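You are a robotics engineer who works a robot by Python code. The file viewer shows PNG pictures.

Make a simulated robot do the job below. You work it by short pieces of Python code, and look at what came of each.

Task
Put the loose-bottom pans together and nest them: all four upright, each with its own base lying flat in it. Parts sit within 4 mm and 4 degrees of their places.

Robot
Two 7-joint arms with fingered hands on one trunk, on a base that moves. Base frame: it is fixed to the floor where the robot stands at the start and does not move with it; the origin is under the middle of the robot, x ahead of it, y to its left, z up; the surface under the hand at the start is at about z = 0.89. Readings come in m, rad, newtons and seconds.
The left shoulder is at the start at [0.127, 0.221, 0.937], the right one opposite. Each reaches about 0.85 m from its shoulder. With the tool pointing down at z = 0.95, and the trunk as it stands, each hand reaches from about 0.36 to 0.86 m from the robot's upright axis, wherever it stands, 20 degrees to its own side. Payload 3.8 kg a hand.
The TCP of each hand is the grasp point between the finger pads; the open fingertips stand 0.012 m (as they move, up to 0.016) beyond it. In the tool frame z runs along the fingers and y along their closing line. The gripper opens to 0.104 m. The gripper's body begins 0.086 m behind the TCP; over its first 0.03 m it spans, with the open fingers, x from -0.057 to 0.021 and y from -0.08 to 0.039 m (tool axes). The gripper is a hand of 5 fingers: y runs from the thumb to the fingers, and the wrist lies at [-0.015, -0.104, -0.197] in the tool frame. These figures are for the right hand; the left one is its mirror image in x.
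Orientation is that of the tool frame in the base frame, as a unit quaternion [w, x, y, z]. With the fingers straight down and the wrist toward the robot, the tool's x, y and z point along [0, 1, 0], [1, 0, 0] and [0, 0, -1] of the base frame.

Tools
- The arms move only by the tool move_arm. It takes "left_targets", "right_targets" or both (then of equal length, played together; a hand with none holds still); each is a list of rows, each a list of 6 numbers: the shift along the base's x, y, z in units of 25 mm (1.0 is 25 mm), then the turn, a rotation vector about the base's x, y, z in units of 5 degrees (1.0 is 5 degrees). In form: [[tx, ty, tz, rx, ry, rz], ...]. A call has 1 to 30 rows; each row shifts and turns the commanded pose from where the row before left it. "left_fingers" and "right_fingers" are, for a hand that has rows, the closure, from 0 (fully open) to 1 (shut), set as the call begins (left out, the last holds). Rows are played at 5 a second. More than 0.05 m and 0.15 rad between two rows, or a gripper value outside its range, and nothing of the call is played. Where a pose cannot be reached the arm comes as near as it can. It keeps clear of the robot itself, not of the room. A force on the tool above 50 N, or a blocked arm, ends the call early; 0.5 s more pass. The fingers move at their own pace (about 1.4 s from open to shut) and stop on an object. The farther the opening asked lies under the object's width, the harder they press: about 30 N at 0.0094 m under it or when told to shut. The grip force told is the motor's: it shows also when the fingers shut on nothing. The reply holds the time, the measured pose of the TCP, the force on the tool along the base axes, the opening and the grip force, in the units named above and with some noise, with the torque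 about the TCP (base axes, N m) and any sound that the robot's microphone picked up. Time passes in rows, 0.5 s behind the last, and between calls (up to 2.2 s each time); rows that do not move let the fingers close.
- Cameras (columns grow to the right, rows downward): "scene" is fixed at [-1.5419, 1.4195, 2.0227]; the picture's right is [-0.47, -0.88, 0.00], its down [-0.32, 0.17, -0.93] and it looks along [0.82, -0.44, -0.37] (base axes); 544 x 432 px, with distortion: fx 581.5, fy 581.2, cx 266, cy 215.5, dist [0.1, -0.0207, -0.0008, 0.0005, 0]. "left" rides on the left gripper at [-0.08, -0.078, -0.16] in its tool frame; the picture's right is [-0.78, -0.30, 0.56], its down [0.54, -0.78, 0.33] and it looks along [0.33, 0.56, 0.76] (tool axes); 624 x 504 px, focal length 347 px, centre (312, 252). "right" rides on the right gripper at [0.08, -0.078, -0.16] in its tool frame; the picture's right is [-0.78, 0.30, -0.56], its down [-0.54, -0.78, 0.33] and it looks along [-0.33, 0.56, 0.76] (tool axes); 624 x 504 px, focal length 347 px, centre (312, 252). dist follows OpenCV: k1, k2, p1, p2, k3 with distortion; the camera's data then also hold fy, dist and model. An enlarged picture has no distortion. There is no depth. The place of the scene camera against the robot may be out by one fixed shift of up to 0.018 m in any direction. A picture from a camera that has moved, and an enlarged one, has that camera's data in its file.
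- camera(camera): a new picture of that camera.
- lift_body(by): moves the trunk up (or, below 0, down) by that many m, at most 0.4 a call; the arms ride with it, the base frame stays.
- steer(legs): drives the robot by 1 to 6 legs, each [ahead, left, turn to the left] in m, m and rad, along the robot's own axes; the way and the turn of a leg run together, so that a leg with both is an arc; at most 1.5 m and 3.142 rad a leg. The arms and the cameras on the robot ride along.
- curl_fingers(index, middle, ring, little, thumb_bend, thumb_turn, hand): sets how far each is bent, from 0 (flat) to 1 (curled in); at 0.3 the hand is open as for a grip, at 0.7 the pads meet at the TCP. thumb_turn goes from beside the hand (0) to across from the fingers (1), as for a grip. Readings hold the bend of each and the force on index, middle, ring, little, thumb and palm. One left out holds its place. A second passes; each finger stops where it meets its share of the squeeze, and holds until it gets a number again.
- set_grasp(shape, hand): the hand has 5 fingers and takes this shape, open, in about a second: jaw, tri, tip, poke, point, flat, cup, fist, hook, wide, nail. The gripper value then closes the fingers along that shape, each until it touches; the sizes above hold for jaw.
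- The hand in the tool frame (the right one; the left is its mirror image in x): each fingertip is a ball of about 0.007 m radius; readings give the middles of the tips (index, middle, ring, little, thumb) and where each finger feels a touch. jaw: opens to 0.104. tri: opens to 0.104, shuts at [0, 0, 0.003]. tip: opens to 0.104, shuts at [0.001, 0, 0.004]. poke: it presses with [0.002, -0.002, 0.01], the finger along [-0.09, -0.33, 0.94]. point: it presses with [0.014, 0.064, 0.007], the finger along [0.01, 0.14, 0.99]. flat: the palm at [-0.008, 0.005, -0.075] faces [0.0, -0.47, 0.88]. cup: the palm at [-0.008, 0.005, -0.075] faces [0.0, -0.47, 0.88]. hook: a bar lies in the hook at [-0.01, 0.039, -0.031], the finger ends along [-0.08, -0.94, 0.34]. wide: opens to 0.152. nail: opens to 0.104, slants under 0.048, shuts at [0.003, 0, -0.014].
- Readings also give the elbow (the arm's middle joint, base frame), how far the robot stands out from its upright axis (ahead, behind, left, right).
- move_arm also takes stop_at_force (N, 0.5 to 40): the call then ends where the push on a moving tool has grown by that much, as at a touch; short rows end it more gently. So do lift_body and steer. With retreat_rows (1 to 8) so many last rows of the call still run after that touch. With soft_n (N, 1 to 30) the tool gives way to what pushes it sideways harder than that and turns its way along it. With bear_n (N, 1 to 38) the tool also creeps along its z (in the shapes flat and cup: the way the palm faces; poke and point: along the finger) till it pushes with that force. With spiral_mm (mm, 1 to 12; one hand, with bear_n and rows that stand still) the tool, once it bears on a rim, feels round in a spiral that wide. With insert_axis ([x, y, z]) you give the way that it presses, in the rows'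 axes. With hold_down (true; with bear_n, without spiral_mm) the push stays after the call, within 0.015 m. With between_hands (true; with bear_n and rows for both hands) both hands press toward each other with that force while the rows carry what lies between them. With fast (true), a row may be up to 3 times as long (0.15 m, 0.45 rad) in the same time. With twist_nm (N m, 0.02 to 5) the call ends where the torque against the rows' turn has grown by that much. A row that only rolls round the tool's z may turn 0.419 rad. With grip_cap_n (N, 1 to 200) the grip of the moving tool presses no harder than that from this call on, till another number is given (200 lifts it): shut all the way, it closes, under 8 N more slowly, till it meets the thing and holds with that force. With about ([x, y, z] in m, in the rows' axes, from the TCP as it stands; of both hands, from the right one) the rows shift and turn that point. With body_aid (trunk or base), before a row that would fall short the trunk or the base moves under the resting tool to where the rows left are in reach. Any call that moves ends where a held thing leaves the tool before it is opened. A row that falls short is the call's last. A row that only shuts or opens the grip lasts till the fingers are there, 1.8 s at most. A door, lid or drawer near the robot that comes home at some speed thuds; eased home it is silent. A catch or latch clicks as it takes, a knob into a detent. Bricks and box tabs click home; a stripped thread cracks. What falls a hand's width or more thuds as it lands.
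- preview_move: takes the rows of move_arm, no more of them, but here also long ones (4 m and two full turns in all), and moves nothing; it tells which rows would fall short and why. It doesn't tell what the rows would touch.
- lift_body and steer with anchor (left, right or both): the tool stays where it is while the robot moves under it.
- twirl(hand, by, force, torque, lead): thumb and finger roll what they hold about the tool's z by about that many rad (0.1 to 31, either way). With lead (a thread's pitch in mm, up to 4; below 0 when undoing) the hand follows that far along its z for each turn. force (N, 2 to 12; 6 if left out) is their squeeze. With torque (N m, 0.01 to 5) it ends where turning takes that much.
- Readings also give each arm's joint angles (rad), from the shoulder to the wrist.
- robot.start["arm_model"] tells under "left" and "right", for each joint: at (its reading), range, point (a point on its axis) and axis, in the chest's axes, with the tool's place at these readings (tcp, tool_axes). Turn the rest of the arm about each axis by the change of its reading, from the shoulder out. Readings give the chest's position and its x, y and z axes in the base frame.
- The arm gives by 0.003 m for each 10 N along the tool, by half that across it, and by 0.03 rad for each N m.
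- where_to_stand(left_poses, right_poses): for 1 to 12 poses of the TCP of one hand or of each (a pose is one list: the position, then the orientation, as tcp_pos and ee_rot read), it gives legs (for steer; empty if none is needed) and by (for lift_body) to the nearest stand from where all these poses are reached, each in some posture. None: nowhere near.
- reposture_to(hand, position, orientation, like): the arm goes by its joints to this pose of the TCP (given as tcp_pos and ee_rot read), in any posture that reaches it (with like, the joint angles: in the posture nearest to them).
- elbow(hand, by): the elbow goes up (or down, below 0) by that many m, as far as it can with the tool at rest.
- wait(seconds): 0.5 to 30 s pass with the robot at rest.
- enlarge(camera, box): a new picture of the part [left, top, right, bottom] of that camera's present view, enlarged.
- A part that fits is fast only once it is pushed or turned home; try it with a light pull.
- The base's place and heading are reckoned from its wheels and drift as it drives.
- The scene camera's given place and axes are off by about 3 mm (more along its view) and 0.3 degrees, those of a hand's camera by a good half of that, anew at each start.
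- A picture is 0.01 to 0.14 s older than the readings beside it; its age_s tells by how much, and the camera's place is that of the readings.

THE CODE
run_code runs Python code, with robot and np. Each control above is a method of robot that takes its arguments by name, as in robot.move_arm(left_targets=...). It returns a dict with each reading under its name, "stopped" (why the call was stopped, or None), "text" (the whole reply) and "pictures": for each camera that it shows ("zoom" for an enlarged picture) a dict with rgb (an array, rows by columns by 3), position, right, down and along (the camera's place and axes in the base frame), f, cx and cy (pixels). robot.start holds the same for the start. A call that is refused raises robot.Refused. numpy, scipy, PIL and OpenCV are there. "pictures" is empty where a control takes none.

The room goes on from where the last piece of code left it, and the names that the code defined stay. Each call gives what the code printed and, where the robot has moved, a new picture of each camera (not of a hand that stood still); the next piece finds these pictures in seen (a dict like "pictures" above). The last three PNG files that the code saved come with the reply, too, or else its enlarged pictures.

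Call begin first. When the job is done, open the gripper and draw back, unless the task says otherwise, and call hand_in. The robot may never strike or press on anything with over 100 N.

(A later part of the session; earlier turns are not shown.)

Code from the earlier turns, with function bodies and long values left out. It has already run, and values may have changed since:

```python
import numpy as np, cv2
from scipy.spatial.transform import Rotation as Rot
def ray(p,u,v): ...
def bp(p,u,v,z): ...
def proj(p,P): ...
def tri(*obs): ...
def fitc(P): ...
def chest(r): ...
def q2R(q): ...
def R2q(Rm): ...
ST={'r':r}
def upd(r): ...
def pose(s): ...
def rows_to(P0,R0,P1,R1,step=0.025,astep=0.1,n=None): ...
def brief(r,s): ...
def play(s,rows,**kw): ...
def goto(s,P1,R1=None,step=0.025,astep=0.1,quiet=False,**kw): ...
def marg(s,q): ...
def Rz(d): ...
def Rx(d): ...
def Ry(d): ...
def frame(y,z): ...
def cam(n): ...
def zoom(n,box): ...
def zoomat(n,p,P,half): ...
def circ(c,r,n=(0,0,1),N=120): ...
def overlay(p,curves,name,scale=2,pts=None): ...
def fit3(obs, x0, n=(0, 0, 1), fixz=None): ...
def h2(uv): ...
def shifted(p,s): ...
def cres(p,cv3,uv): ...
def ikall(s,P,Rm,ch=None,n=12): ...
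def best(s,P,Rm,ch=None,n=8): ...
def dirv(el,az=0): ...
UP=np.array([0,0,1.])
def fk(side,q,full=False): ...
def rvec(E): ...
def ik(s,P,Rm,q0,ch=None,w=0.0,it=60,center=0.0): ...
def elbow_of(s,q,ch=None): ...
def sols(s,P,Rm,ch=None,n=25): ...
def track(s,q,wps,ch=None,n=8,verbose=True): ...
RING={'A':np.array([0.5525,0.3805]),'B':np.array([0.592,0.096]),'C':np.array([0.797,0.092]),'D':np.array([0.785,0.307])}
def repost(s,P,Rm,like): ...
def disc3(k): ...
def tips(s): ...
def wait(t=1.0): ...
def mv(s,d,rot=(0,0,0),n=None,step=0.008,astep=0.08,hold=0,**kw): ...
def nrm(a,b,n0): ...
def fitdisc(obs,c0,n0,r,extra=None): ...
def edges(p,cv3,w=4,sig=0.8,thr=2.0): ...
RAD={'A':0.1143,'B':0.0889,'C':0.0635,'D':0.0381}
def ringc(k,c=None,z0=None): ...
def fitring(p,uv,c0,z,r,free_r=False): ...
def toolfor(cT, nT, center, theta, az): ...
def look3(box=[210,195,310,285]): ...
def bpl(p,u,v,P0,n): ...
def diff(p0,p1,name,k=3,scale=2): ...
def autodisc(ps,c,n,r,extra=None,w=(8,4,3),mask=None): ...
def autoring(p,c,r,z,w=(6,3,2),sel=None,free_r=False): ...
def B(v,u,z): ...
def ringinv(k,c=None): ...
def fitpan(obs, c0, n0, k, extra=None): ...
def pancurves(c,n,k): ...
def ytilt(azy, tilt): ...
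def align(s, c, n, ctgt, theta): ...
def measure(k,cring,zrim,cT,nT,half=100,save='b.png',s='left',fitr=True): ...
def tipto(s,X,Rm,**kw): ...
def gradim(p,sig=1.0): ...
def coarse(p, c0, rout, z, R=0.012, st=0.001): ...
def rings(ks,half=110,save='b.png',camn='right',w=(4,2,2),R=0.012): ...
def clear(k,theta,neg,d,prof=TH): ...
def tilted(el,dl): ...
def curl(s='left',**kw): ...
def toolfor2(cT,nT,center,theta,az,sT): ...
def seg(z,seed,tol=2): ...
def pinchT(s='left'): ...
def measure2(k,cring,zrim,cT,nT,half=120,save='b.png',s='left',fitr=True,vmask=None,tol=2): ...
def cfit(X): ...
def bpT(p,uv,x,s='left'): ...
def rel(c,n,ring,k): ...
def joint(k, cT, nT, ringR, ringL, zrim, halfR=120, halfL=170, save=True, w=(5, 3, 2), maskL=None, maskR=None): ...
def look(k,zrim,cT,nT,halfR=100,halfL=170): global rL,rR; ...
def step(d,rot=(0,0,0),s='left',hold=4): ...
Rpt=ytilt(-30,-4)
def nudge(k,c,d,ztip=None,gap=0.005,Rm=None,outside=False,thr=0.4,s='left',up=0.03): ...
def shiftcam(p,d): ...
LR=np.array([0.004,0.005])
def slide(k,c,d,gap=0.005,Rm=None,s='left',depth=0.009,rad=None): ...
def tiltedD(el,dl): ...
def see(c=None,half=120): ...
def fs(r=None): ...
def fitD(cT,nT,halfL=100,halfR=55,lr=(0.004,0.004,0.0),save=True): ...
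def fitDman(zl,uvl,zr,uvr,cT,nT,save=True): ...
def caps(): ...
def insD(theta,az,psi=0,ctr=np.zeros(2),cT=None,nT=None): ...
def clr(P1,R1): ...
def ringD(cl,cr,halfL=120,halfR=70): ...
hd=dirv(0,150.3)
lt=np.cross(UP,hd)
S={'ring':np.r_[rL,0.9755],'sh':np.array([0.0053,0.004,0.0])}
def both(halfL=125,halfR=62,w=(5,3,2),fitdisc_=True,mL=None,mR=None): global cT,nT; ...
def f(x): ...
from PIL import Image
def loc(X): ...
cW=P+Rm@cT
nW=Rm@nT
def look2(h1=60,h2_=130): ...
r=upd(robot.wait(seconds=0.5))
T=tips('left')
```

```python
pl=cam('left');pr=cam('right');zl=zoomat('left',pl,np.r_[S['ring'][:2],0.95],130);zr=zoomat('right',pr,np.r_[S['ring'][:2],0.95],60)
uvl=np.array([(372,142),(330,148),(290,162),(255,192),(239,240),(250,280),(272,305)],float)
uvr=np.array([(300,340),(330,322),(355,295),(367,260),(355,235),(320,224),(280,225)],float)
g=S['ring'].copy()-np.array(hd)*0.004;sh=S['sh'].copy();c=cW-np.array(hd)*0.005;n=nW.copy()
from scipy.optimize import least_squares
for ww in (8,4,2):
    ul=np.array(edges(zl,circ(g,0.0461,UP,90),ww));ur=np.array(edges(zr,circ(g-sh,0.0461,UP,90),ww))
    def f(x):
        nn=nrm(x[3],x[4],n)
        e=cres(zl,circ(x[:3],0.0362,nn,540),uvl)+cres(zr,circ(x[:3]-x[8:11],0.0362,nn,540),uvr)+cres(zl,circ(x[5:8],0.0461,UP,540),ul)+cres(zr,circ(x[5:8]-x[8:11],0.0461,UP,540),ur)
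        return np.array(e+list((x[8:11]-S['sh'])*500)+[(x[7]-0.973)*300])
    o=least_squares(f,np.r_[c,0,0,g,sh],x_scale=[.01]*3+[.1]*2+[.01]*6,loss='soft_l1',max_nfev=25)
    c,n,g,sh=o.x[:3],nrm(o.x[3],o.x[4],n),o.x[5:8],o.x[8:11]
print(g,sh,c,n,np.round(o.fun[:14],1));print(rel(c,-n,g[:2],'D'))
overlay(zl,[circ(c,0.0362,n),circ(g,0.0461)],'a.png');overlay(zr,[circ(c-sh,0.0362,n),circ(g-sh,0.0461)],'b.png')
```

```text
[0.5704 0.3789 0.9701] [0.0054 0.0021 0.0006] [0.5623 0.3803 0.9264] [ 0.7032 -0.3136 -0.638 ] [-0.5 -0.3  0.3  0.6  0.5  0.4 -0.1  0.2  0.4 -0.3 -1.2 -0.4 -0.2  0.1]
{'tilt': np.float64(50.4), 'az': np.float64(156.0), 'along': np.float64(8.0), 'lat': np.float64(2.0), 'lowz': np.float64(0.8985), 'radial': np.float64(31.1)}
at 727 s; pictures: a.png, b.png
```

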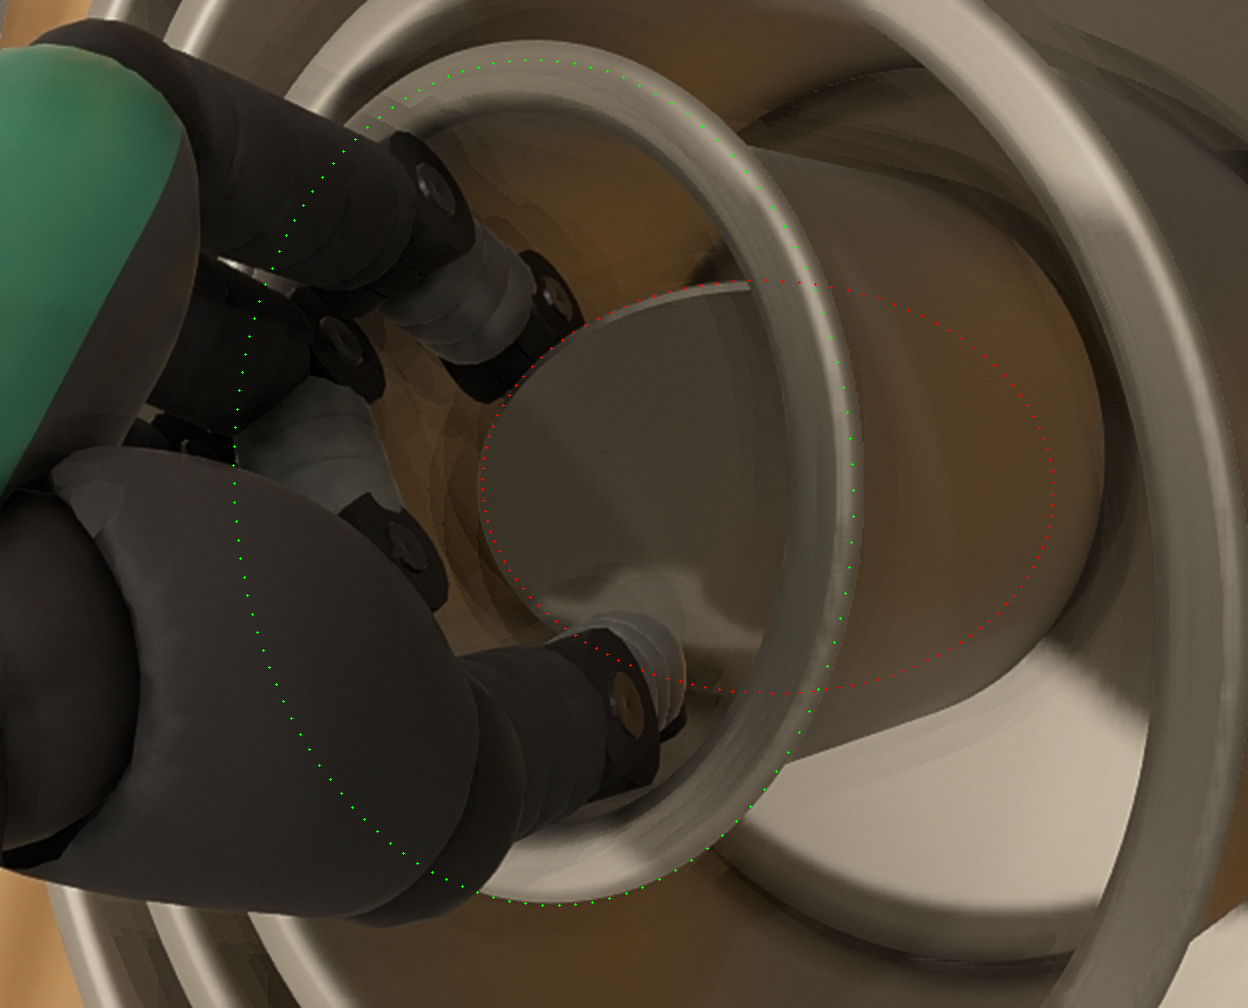

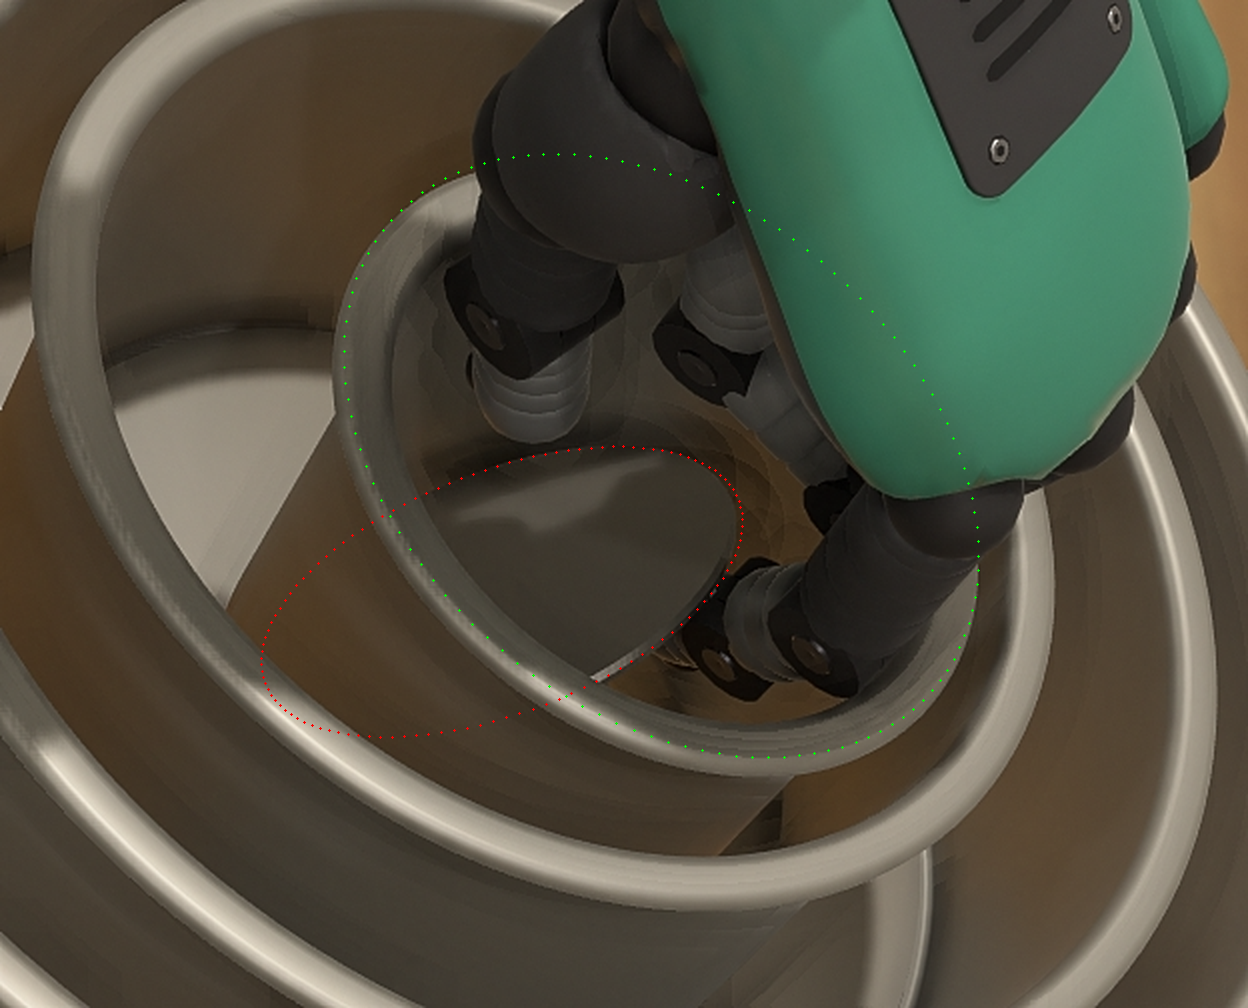

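```python
S['ring']=g.copy();c0=np.r_[g[:2],0]
P,Rm=pose('left');piv=P+Rm@np.array([-0.0075,0.040,-0.026]);print('pivot',loc(piv))
def pitch(deg,piv,d=(0,0,0),n=8):
    P,Rm=pose('left');Q=Rot.from_rotvec(np.array(lt)*np.radians(deg)).as_matrix()
    P1=piv+Q@(P-piv)+np.array(d)
    r=mv('left',P1-P,np.array(lt)*deg,n=n,hold=2)
    T=tips('left');print('index',loc(T[0]),'thumb',loc(T[4]));return r
r=pitch(9,piv,[0,0,0.002])
look2()
```

```text
pivot [-26.3   3.1 971. ]
left t 729.7 pos [0.5559, 0.3906, 0.9513] q [-0.082, 0.826, 0.552, 0.079] F [0.4, 0.3, 0.6] T [0.0, 0.02, -0.03] w 0.0216 gf 0.5 ff [0.2, 0.1, 0.0, 0.0, 0.1, 0.0] J [1.143, 0.806, -1.349, 1.773, 0.806, -1.035, 0.401] stopped None
   >> ["left joints allow a turn about the tool's z of: [2.269, -3.142]"]
index [-11.3  -3.  942.4] thumb [ 24.4  -3.1 948.6]
at 730 s; pictures: scene, left, right.png, left.png
```

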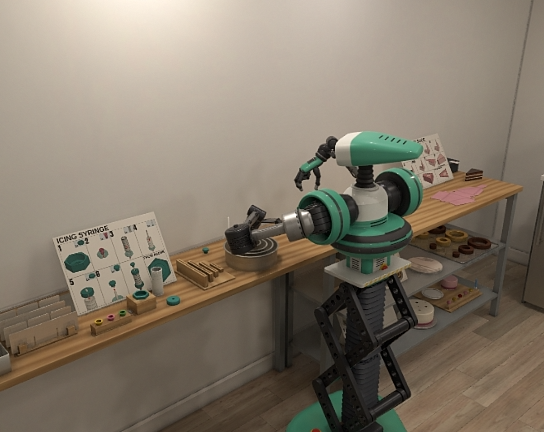

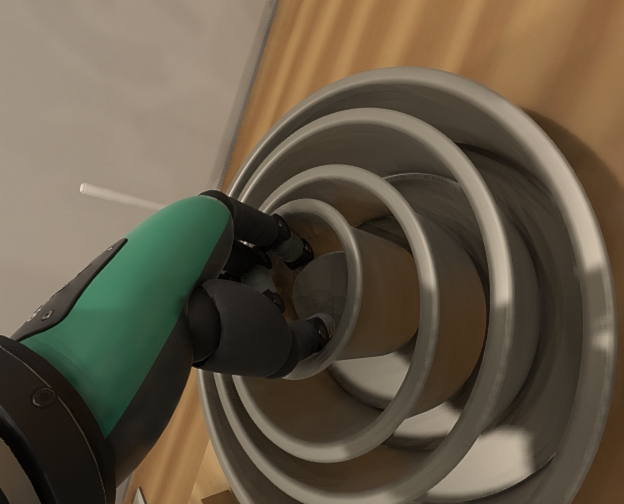

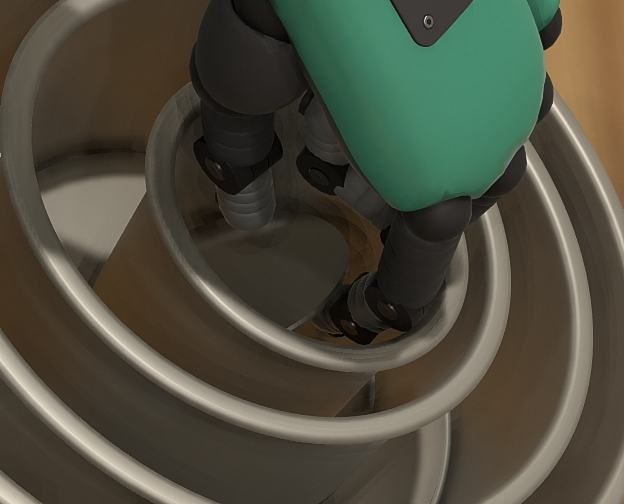

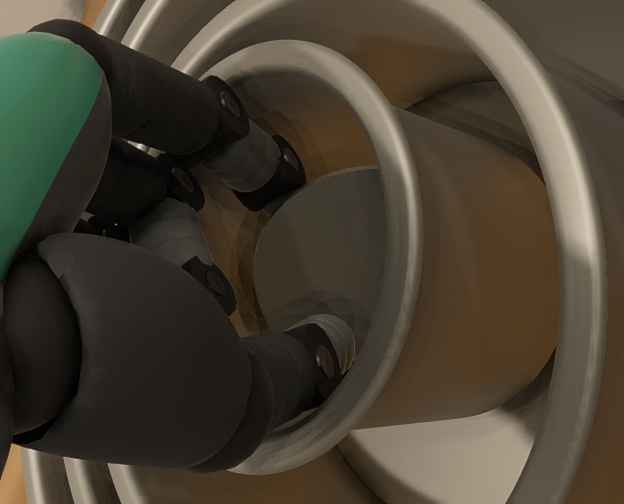

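```python
print(ST['r']['left_elbow'] if 'left_elbow' in ST['r'] else [k for k in ST['r']])
r=curl(thumb_bend=0.76)
P,Rm=pose('left');piv=P+Rm@np.array([-0.0075,0.040,-0.026]);print('pivot',loc(piv))
r=pitch(9,piv,np.array([0,0,0.005])-np.array(hd)*0.002)
look2()
```

```text
[0.1988, 0.5988, 1.1791]
bend [0.51, 0.93, 0.95, 0.96, 0.75, 1.0] ff [0.1, 0.0, 0.0, 0.0, 0.0, 0.0] F [-0.5, -0.6, 0.2] stop None
[[-0.0055, 0.0299, 0.0064], [0.0082, -0.004, -0.0476], [-0.0014, 0.0043, -0.0008]]
pivot [-24.2   4.7 972.7]
left t 732.7 pos [0.5619, 0.3856, 0.9481] q [-0.011, 0.821, 0.56, 0.114] F [0.6, -0.1, -0.1] T [0.0, 0.0, -0.02] w 0.0122 gf 0.3 ff [0.1, 0.0, 0.1, 0.1, 0.0, 0.0] J [1.061, 0.873, -1.321, 1.834, 0.675, -0.869, 0.499] stopped None
   >> ["left joints allow a turn about the tool's z of: [3.142, -2.618]"]
index [-20.1  -1.6 944. ] thumb [  6.3  -0.7 949.1]
at 733 s; pictures: scene, left, right.png, left.png
```

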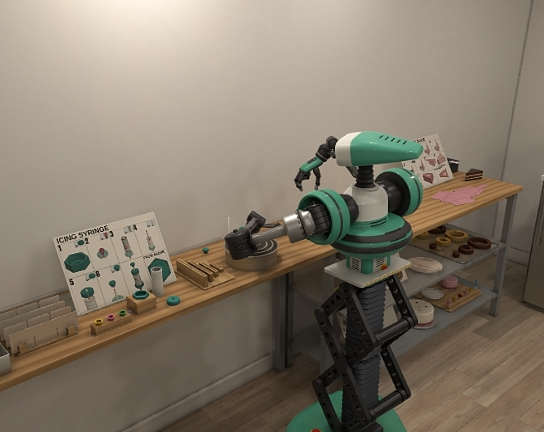

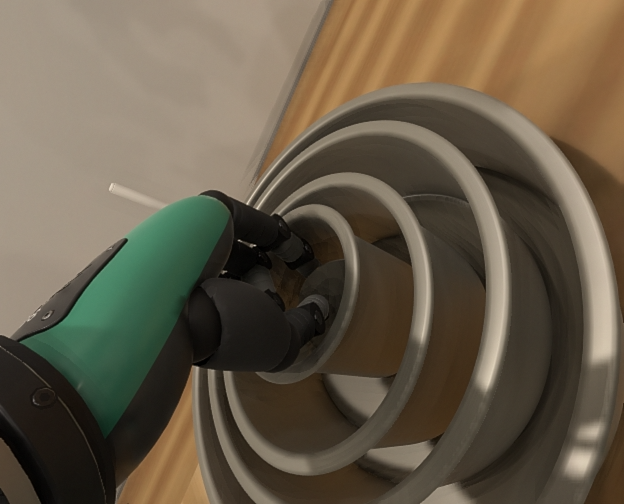

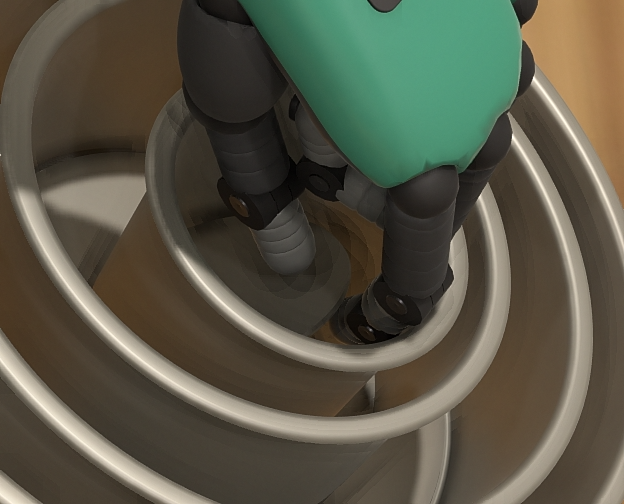

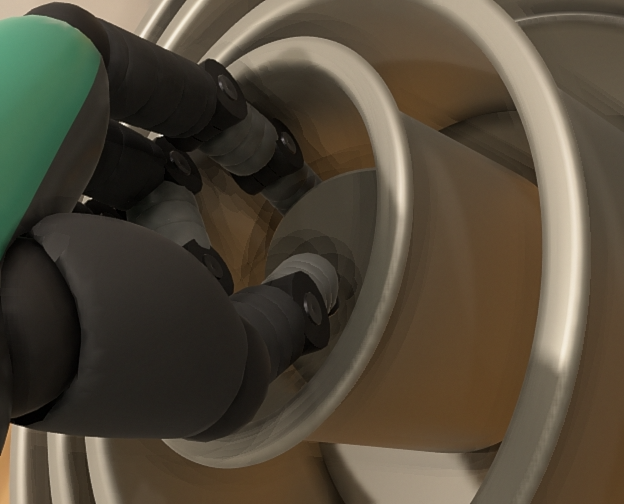

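```python
r=mv('left',np.array([0,0,0.008])-np.array(hd)*0.003,n=5,hold=2)
T=tips('left');print('index',loc(T[0]),'thumb',loc(T[4]))
look2()
```

```text
left t 734.2 pos [0.5651, 0.3848, 0.9573] q [-0.011, 0.821, 0.56, 0.114] F [0.2, -0.5, -0.6] T [0.0, 0.01, -0.02] w 0.012 gf 0.2 ff [0.4, 0.0, 0.0, 0.0, 0.0, 0.0] J [1.077, 0.869, -1.314, 1.836, 0.693, -0.887, 0.49] stopped None
   >> ["left joints allow a turn about the tool's z of: [3.142, -1.745]"]
index [-22.   -1.9 953.5] thumb [  3.2  -1.6 958.3]
at 734 s; pictures: scene, left, right.png, left.png
```

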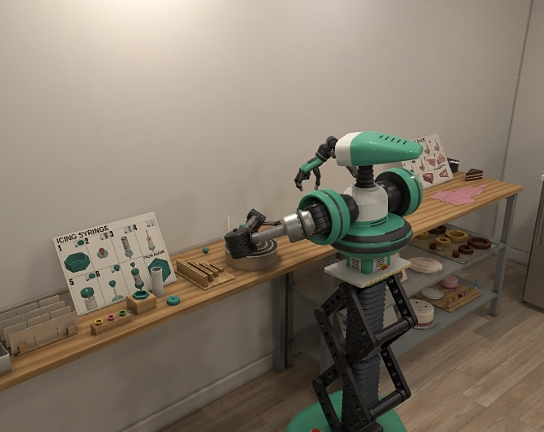

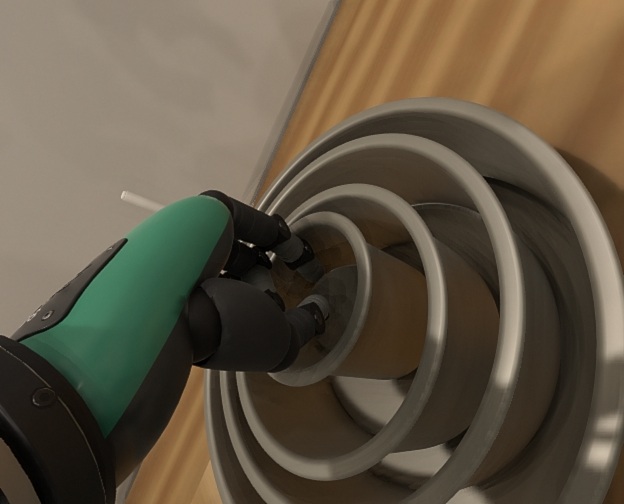

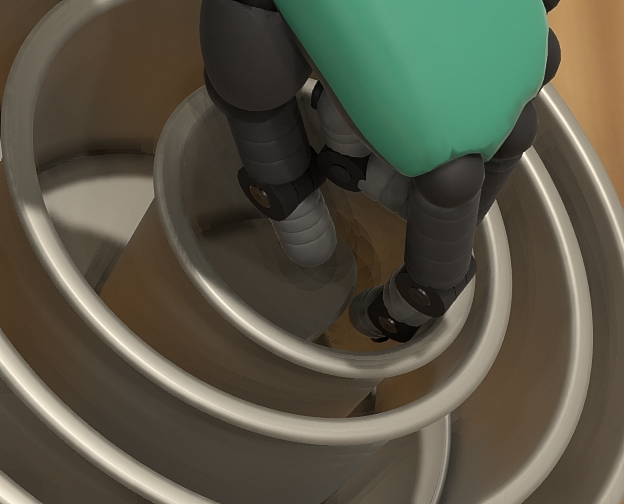

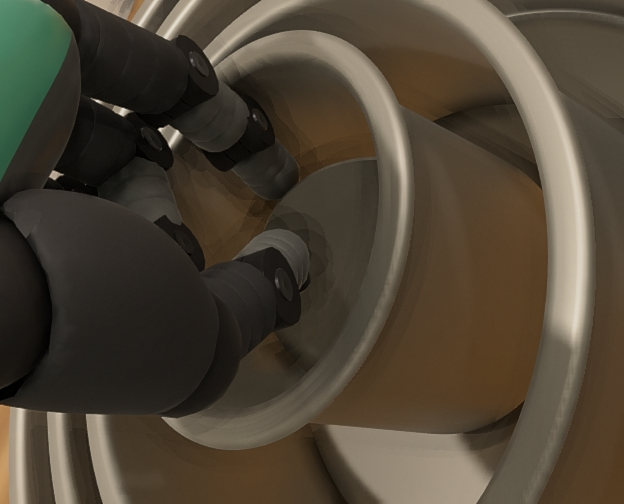

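```python
r=mv('left',np.array([0,0,0.007])-np.array(hd)*0.001,n=4,hold=2)
T=tips('left');print('index',loc(T[0]),'thumb',loc(T[4]))
look2()
```

```text
left t 735.5 pos [0.5648, 0.384, 0.9644] q [-0.011, 0.821, 0.56, 0.114] F [0.1, 0.1, -0.4] T [0.02, 0.02, -0.02] w 0.0119 gf 0.2 ff [0.2, 0.0, 0.1, 0.1, 0.0, 0.0] J [1.086, 0.871, -1.307, 1.845, 0.705, -0.899, 0.485] stopped None
   >> ["left joints allow a turn about the tool's z of: [3.142, -1.745]"]
index [-22.1  -1.  960.6] thumb [  3.   -0.7 965.4]
at 736 s; pictures: scene, left, right.png, left.png
```

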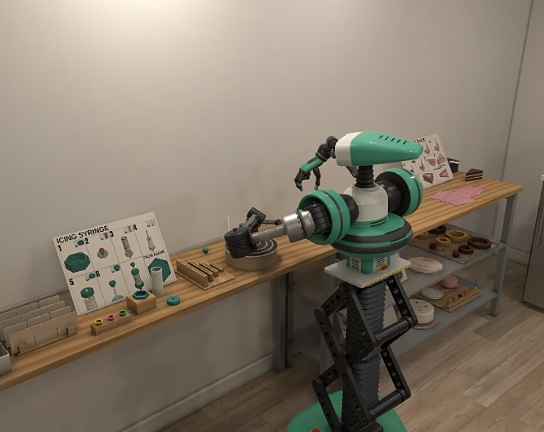

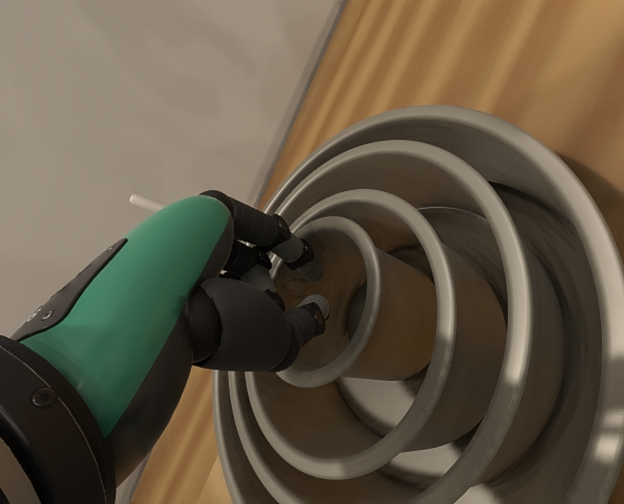

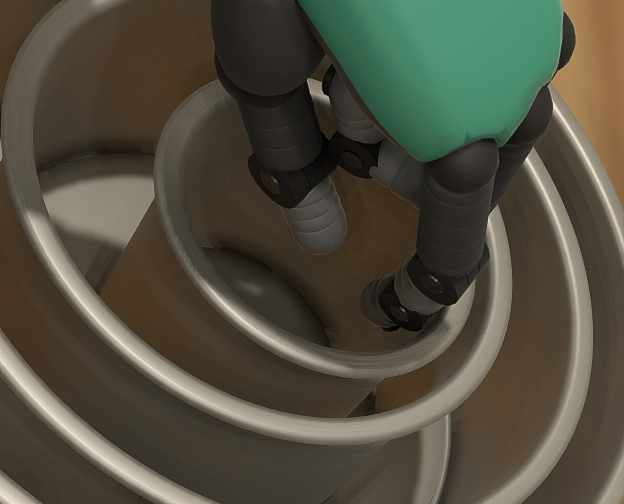

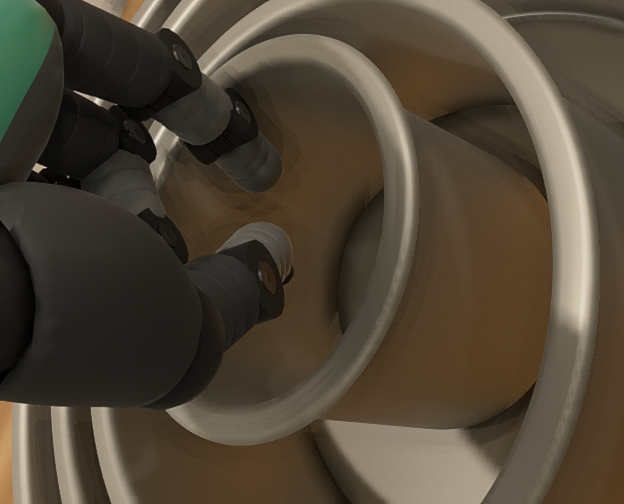

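```python
r=mv('left',np.array([0,0,0.02])+np.array(hd)*0.004,n=5)
r=mv('left',[0,0,0.07],n=6)
P,Rm=pose('left')
pl=cam('left');print(pl['position'],pl['along'])
print(Rpt, ytilt(-30,-4))
o,z=rings('ABCD',R=0.012,save='a.png')
```

```text
left t 737.0 pos [0.5613, 0.3866, 0.9833] q [-0.011, 0.821, 0.56, 0.114] F [-0.6, -0.9, 0.2] T [-0.02, 0.0, -0.01] w 0.012 gf 0.0 ff [0.0, 0.0, 0.1, 0.0, 0.0, 0.0] J [1.11, 0.892, -1.288, 1.881, 0.744, -0.935, 0.473] stopped None
   >> ["left joints allow a turn about the tool's z of: [3.142, -2.618]"]
left t 738.6 pos [0.5619, 0.3872, 1.0548] q [-0.011, 0.821, 0.56, 0.114] F [0.1, 0.7, -0.7] T [0.01, -0.01, 0.0] w 0.012 gf 0.0 ff [0.0, 0.0, 0.0, 0.1, 0.0, 0.0] J [1.23, 0.913, -1.237, 1.932, 0.888, -1.054, 0.429] stopped None
   >> ["left joints allow a turn about the tool's z of: [3.142, -2.618]"]
[0.4344 0.3206 1.1866] [ 0.7612  0.2089 -0.614 ]
[[ 0.5     0.8639 -0.0604]
 [ 0.866  -0.4988  0.0349]
 [ 0.     -0.0698 -0.9976]] [[ 0.5     0.8639 -0.0604]
 [ 0.866  -0.4988  0.0349]
 [ 0.     -0.0698 -0.9976]]
right A [0.555  0.3746] res 0.19 99 off mm [0. 0.]
right B [0.5559 0.3707] res 0.24 114 off mm [ 1.  -3.9]
right C [0.5514 0.3735] res 0.16 104 off mm [-3.6 -1. ]
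right D [0.5632 0.3696] res 0.22 117 off mm [ 8.3 -5. ]
at 739 s; pictures: scene, left, a.png
```

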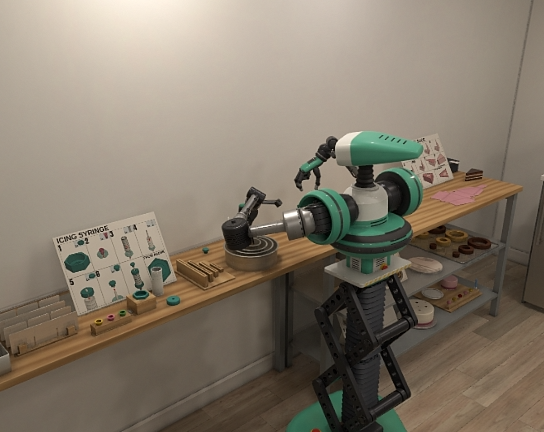

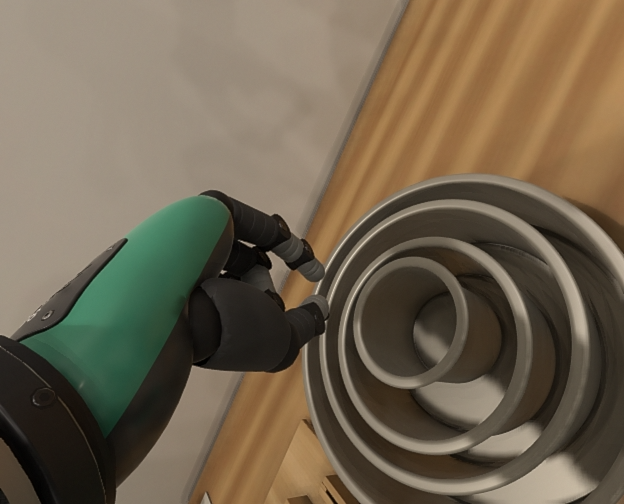

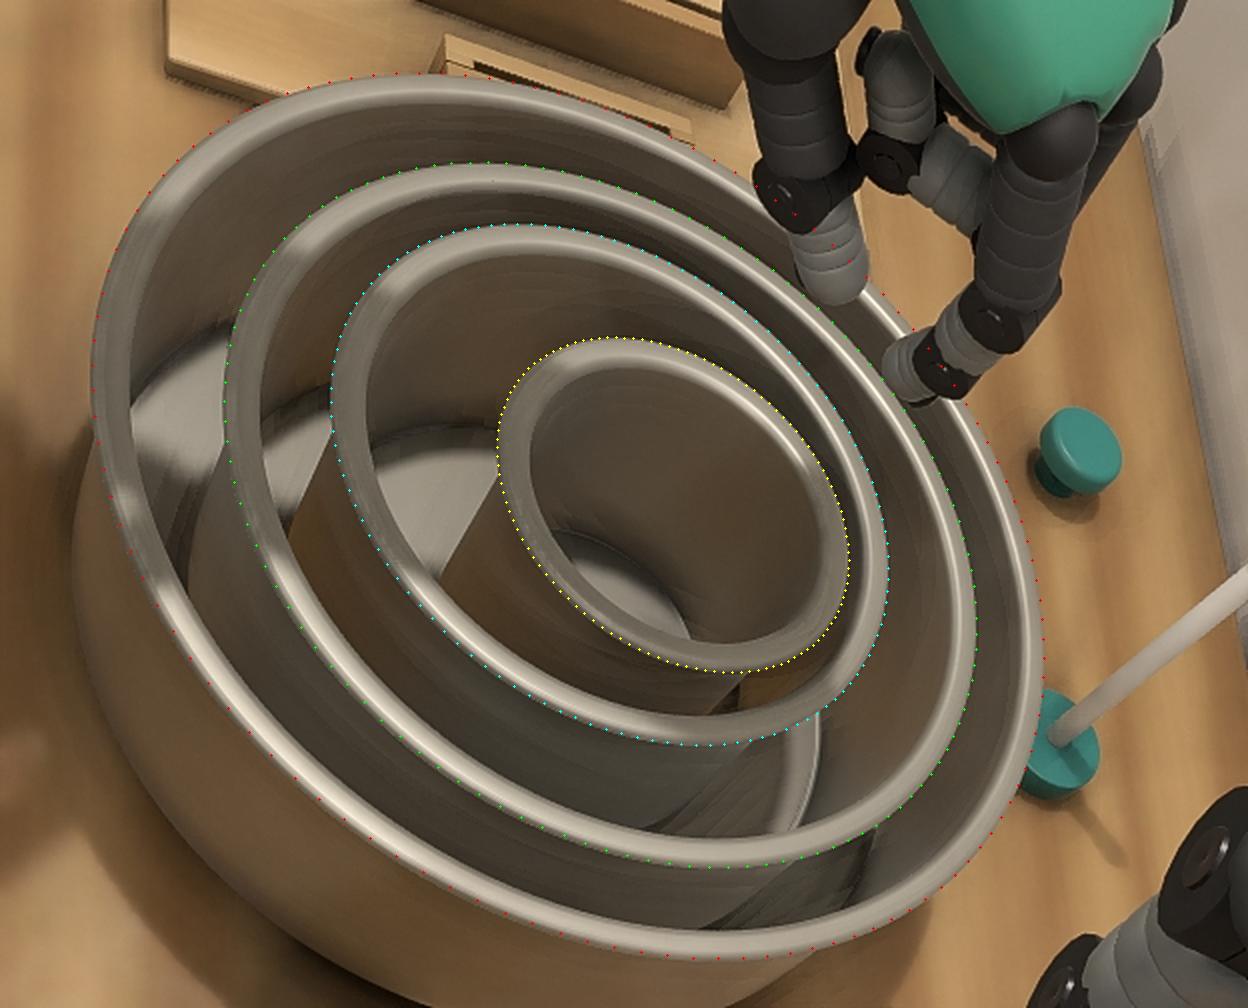

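```python
RING.update(o)
camT=np.array([-0.08,-0.078,-0.16]);alT=np.array([0.33,0.56,0.76])
q0=np.array(ST['r']['left_joint angles'])
for rot in [(0,0,0),(0,10,0),(0,20,0),(10,15,0),(-10,15,0)]:
    R1=Rot.from_rotvec(np.radians(rot)).as_matrix()@Rpt
    P1=np.array([0.555,0.378,1.29])-R1@camT
    print(rot,P1,R1@alT);track('left',q0,[(P+[0,0,0.06],Rm),(P1,R1)])
```

```text
(0, 0, 0) [0.6527 0.414  1.1249] [ 0.6029  0.033  -0.7972]
    [ 1.34  0.9  -1.19  1.93  1.   -1.16  0.39] marg 0.58 err 0.0 jump 0.02 elb [0.189  0.6175 1.2304]
    [ 1.49  0.54 -1.17  1.12  1.44 -1.26 -0.2 ] marg 0.66 err 0.0 jump 0.13 elb [0.2703 0.5472 1.2534]
(0, 10, 0) [0.6226 0.414  1.1105] [ 0.4553  0.033  -0.8898]
    [ 1.34  0.9  -1.19  1.93  1.   -1.16  0.39] marg 0.58 err 0.0 jump 0.02 elb [0.189  0.6175 1.2304]
    [ 1.51  0.52 -1.22  1.08  1.51 -1.39 -0.18] marg 0.61 err 0.0 jump 0.14 elb [0.2736 0.5431 1.2572]
(0, 20, 0) [0.5904 0.414  1.1015] [ 0.2939  0.033  -0.9553]
    [ 1.34  0.9  -1.19  1.93  1.   -1.16  0.39] marg 0.58 err 0.0 jump 0.02 elb [0.189  0.6175 1.2304]
    [ 1.53  0.51 -1.27  1.04  1.59 -1.52 -0.16] marg 0.48 err 0.0 jump 0.15 elb [0.2763 0.5398 1.261 ]
(10, 15, 0) [0.6077 0.444  1.1141] [ 0.3779  0.183  -0.9077]
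    [ 1.34  0.9  -1.19  1.93  1.   -1.16  0.39] marg 0.58 err 0.0 jump 0.02 elb [0.189  0.6175 1.2304]
    [ 1.58  0.5  -1.31  1.04  1.46 -1.51 -0.21] marg 0.5 err 0.0 jump 0.15 elb [0.278  0.5378 1.2748]
(-10, 15, 0) [0.6061 0.3829 1.1017] [ 0.3764 -0.118  -0.919 ]
    [ 1.34  0.9  -1.19  1.93  1.   -1.16  0.39] marg 0.58 err 0.0 jump 0.02 elb [0.189  0.6175 1.2304]
    [ 1.45  0.52 -1.17  1.08  1.64 -1.4  -0.14] marg 0.6 err 0.0 jump 0.14 elb [0.2722 0.5432 1.2428]
at 739 s; pictures: none, as the robot has not moved
```

```python
r=mv('left',[0,0,0.06],step=0.02)
Rov=Rot.from_rotvec(np.radians((0,20,0))).as_matrix()@Rpt
Pov=np.array([0.555,0.378,1.29])-Rov@camT
goto('left',Pov,Rov)
pl=cam('left');print(pl['position'])
z=zoomat('left',pl,np.r_[RING['D']+LR,0.93],62);Image.fromarray(z['rgb']).resize((1248,1008),Image.LANCZOS).save('b.png')
zD=z
```

```text
left t 739.7 pos [0.561, 0.3873, 1.1144] q [-0.011, 0.821, 0.56, 0.114] F [-0.6, -0.4, -0.7] T [0.01, 0.02, 0.01] w 0.012 gf 0.2 ff [0.0, 0.1, 0.0, 0.0, 0.1, 0.0] J [1.323, 0.899, -1.168, 1.936, 1.004, -1.169, 0.386] stopped None
   >> ["left joints allow a turn about the tool's z of: [3.142, -2.618]"]
left t 741.6 pos [0.5917, 0.4138, 1.1021] q [-0.115, 0.849, 0.487, -0.169] F [-0.2, 0.3, 0.1] T [0.01, 0.02, -0.02] w 0.0119 gf 0.0 ff [0.0, 0.0, 0.1, 0.0, 0.0, 0.0] J [1.471, 0.487, -1.154, 1.035, 1.503, -1.576, -0.161] stopped None
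   >> ["left joints allow a turn about the tool's z of: [0.524, -2.094]"]
   err mm [ 1.3244 -0.1576  0.6195] deg [-0.2275  0.0668  0.0817]
[0.557  0.3771 1.2903]
at 742 s; pictures: scene, left, b.png
```

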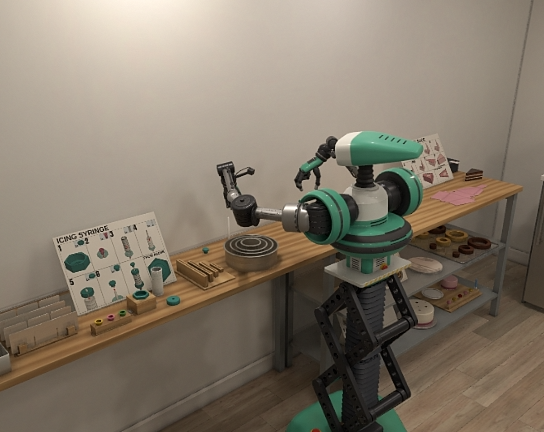

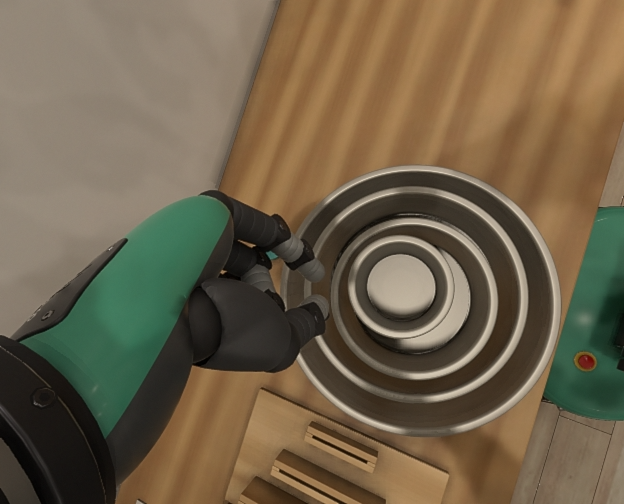

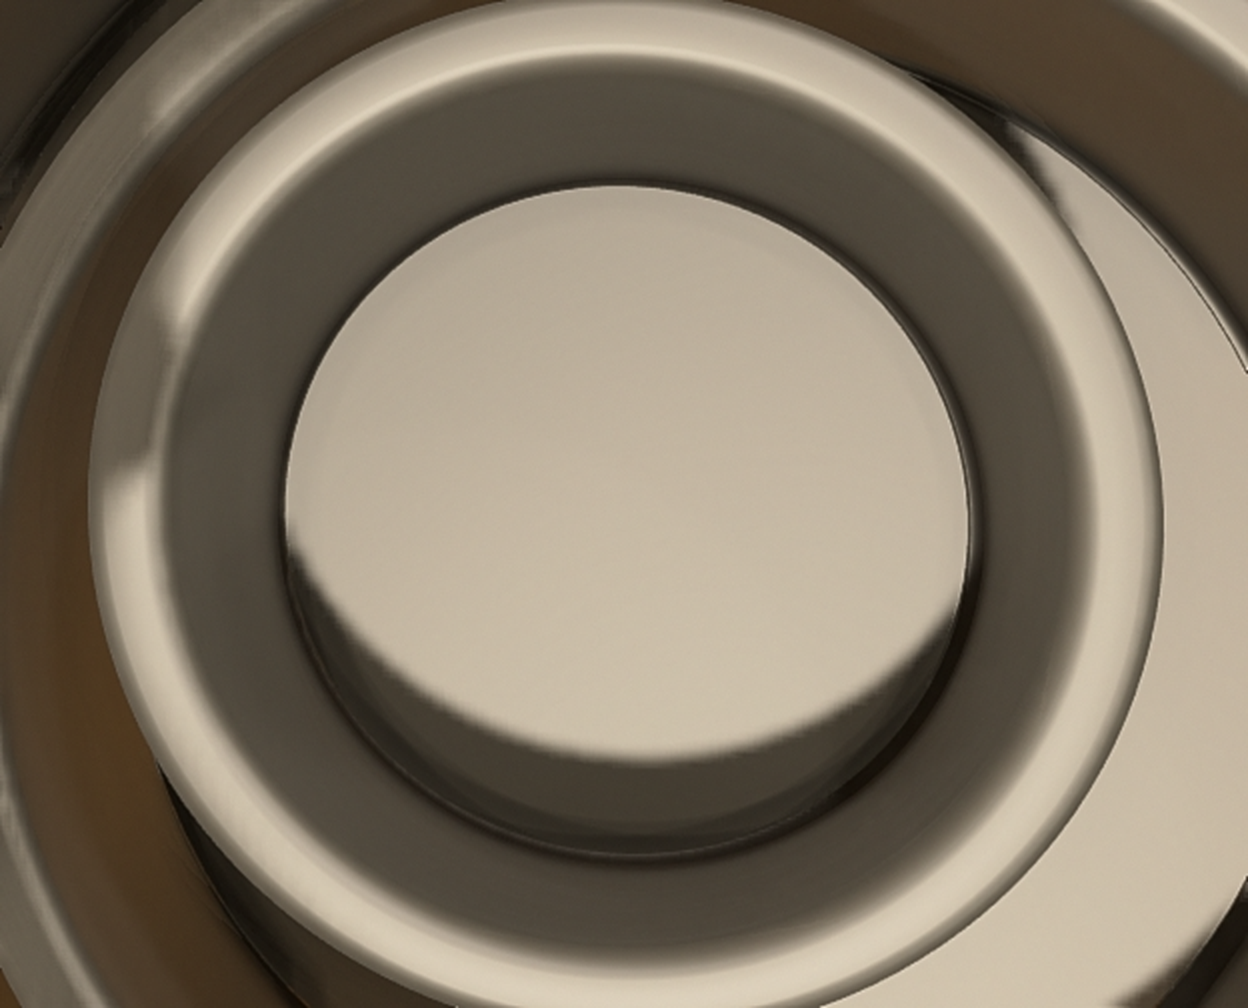

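```python
RINGR={k:v.copy() for k,v in RING.items()}
for k in RING:RING[k]=RINGR[k]+LR
oL,z=rings('ABCD',half=165,camn='left',R=0.008,save='a.png')
```

```text
left A [0.559 0.38 ] res 0.3 26 off mm [0. 0.]
left B [0.5598 0.3764] res 0.16 44 off mm [ 0.8 -3.6]
left C [0.5556 0.3785] res 0.17 60 off mm [-3.3 -1.5]
left D [0.5677 0.3767] res 0.17 61 off mm [ 8.7 -3.3]
at 742 s; pictures: a.png
```

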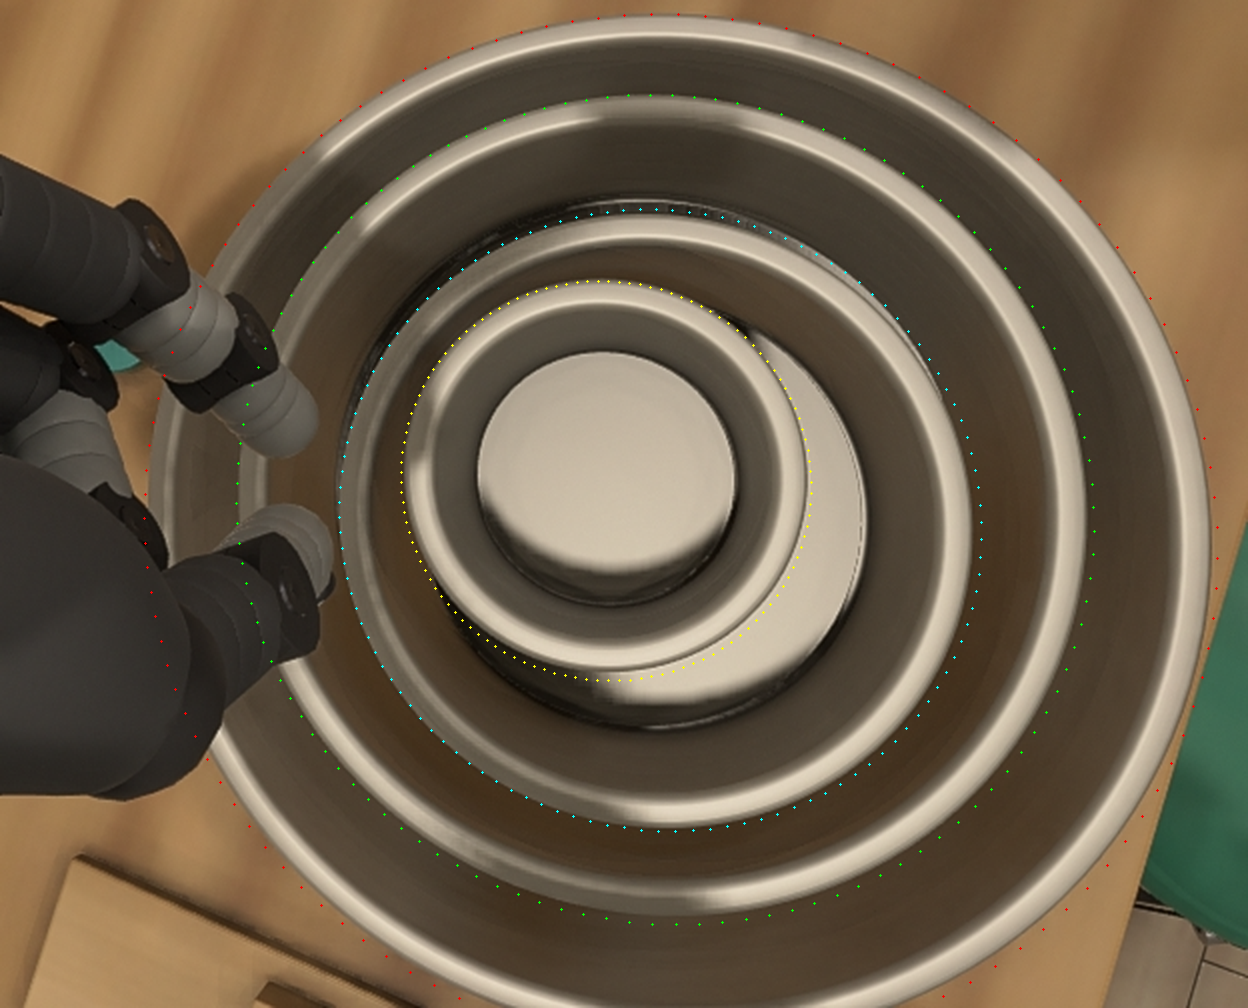

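```python
def rings2(z,guess,save='a.png',dr=(-0.0005,-0.0015,-0.0025),verbose=True):
    out={};cv=[]
    for k in 'ABCD':
        zz=0.9635+0.004*'ABCD'.index(k);best=None
        for d_ in dr:
            r0=RAD[k]+0.008+d_*(RAD[k]/0.0889)**0.5
            c0_=coarse(z,guess[k],r0,zz,R=0.004)
            x=autoring(z,c0_,r0,zz,w=(4,3,2,2),free_r=True)
            sc=x[3]-x[2]*50
            if best is None or sc>best[0]:best=(sc,x)
        x=best[1];out[k]=x[0];cv.append(circ(np.r_[x[0],zz],x[1]))
        if verbose:print(k,x[0],'r-RAD',round((x[1]-RAD[k])*1000,1),'res',round(x[2],2),x[3],'off mm',np.round((x[0]-out['A'])*1000,1))
    if save:overlay(z,cv,save)
    return out
oL=rings2(z,oL)
```

```text
A [0.5595 0.3789] r-RAD 6.2 res 0.13 85 off mm [0. 0.]
B [0.5609 0.3759] r-RAD 7.0 res 0.12 98 off mm [ 1.4 -3. ]
C [0.5566 0.3794] r-RAD 7.0 res 0.14 113 off mm [-2.9  0.5]
D [0.5687 0.3753] r-RAD 6.5 res 0.12 114 off mm [ 9.2 -3.7]
at 742 s; pictures: a.png
```

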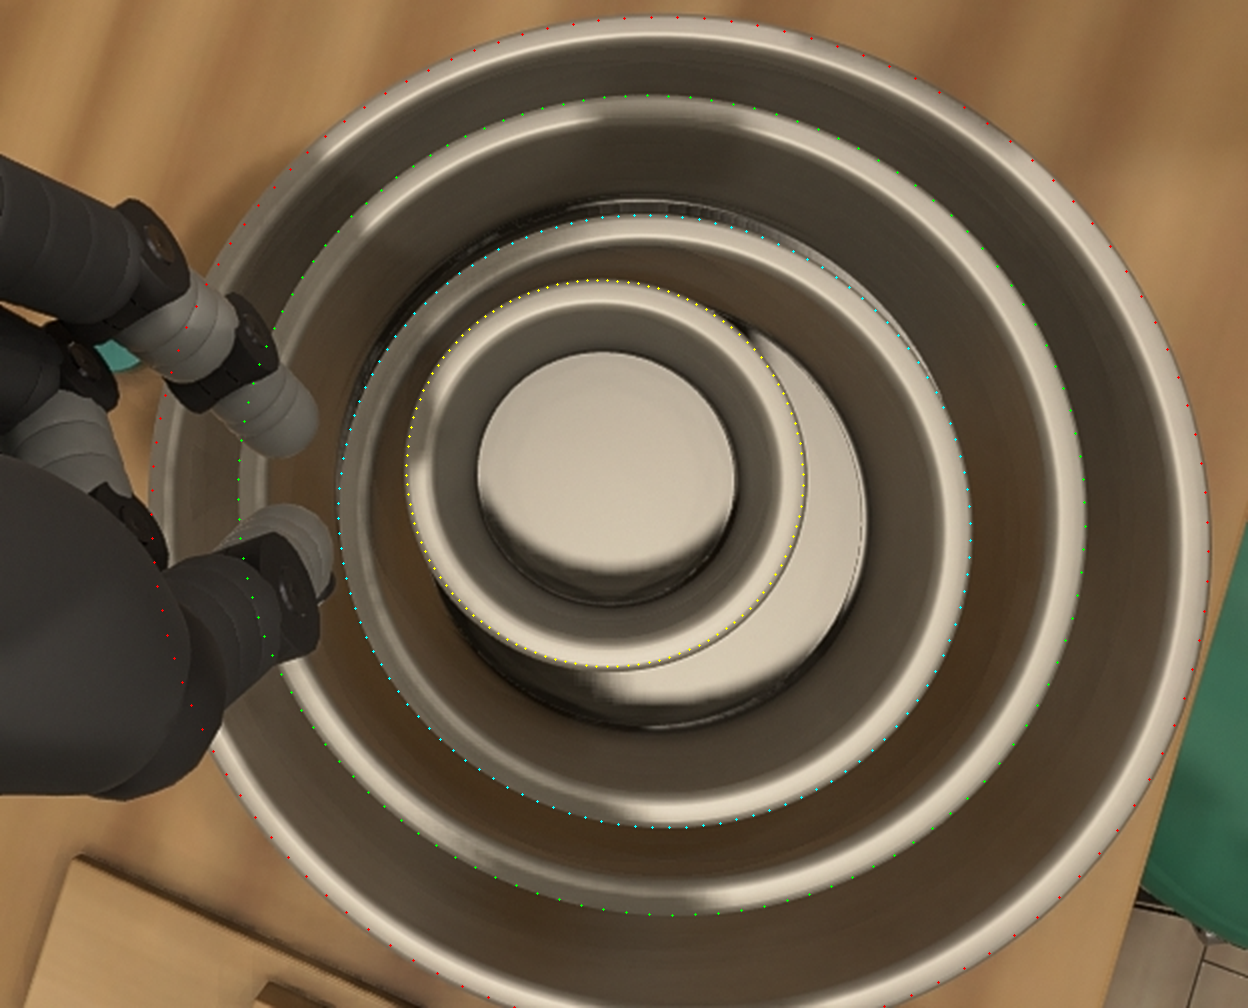

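```python
OL={k:v.copy() for k,v in oL.items()}
r=upd(robot.set_grasp(shape='point',hand='left'));print(r['left_fingertips'])
tipto('left',np.r_[OL['D'],1.06],Rpt)
print(ST['r']['left_joint angles'])
d=OL['C']-OL['D'];print(d)
slide('D',OL['D'],d*(1+0.002/np.linalg.norm(d)),gap=0.006)
for k in RING:RING[k]=RINGR[k].copy()
RING['D']=RINGR['D']+d
mv('left',[0,0,0.04])
o,z=rings('ABCD',R=0.008,save='a.png');RING.update(o)
```

```text
[[-0.0141, 0.0664, -0.002], [0.01, -0.0081, -0.052], [0.0253, -0.0097, -0.0605], [0.0378, -0.0105, -0.0632], [-0.0183, 0.0322, -0.0263]]
left t 744.7 pos [0.5174, 0.4195, 1.0634] q [-0.031, 0.866, 0.499, -0.018] F [0.5, 0.4, 0.6] T [0.0, 0.01, -0.02] w 0.0961 gf 0.1 ff [0.1, 0.0, 0.0, 0.1, 0.0, 0.1] J [1.227, 1.0, -1.126, 1.841, 1.375, -1.166, 0.056] stopped None
   >> ["left joints allow a turn about the tool's z of: [2.793, -3.142]"]
   err mm [-0.8733 -1.1704  0.7633] deg [ 0.0423  0.1004 -0.0974]
[1.227, 1.0, -1.126, 1.841, 1.375, -1.166, 0.056]
[-0.0121  0.0041]
[0.3, 0.0, 0.1, 0.0, 0.0, 0.0] tip radial from start 0.04368163298678346
left t 753.4 pos [0.4848, 0.4314, 1.0587] q [-0.03, 0.866, 0.499, -0.018] F [-0.2, -0.3, -0.5] T [-0.01, 0.01, 0.02] w 0.0961 gf 0.1 ff [0.0, 0.0, 0.0, 0.1, 0.0, 0.1] J [1.166, 1.121, -1.096, 1.962, 1.391, -1.136, 0.065] stopped None
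   >> ["left joints allow a turn about the tool's z of: [2.967, -3.142]"]
right A [0.5551 0.3746] res 0.14 101 off mm [0. 0.]
right B [0.556  0.3708] res 0.18 112 off mm [ 0.9 -3.8]
right C [0.5497 0.3743] res 0.14 85 off mm [-5.3 -0.3]
right D [0.5539 0.3733] res 0.17 88 off mm [-1.2 -1.3]
at 753 s; pictures: scene, left, a.png
```

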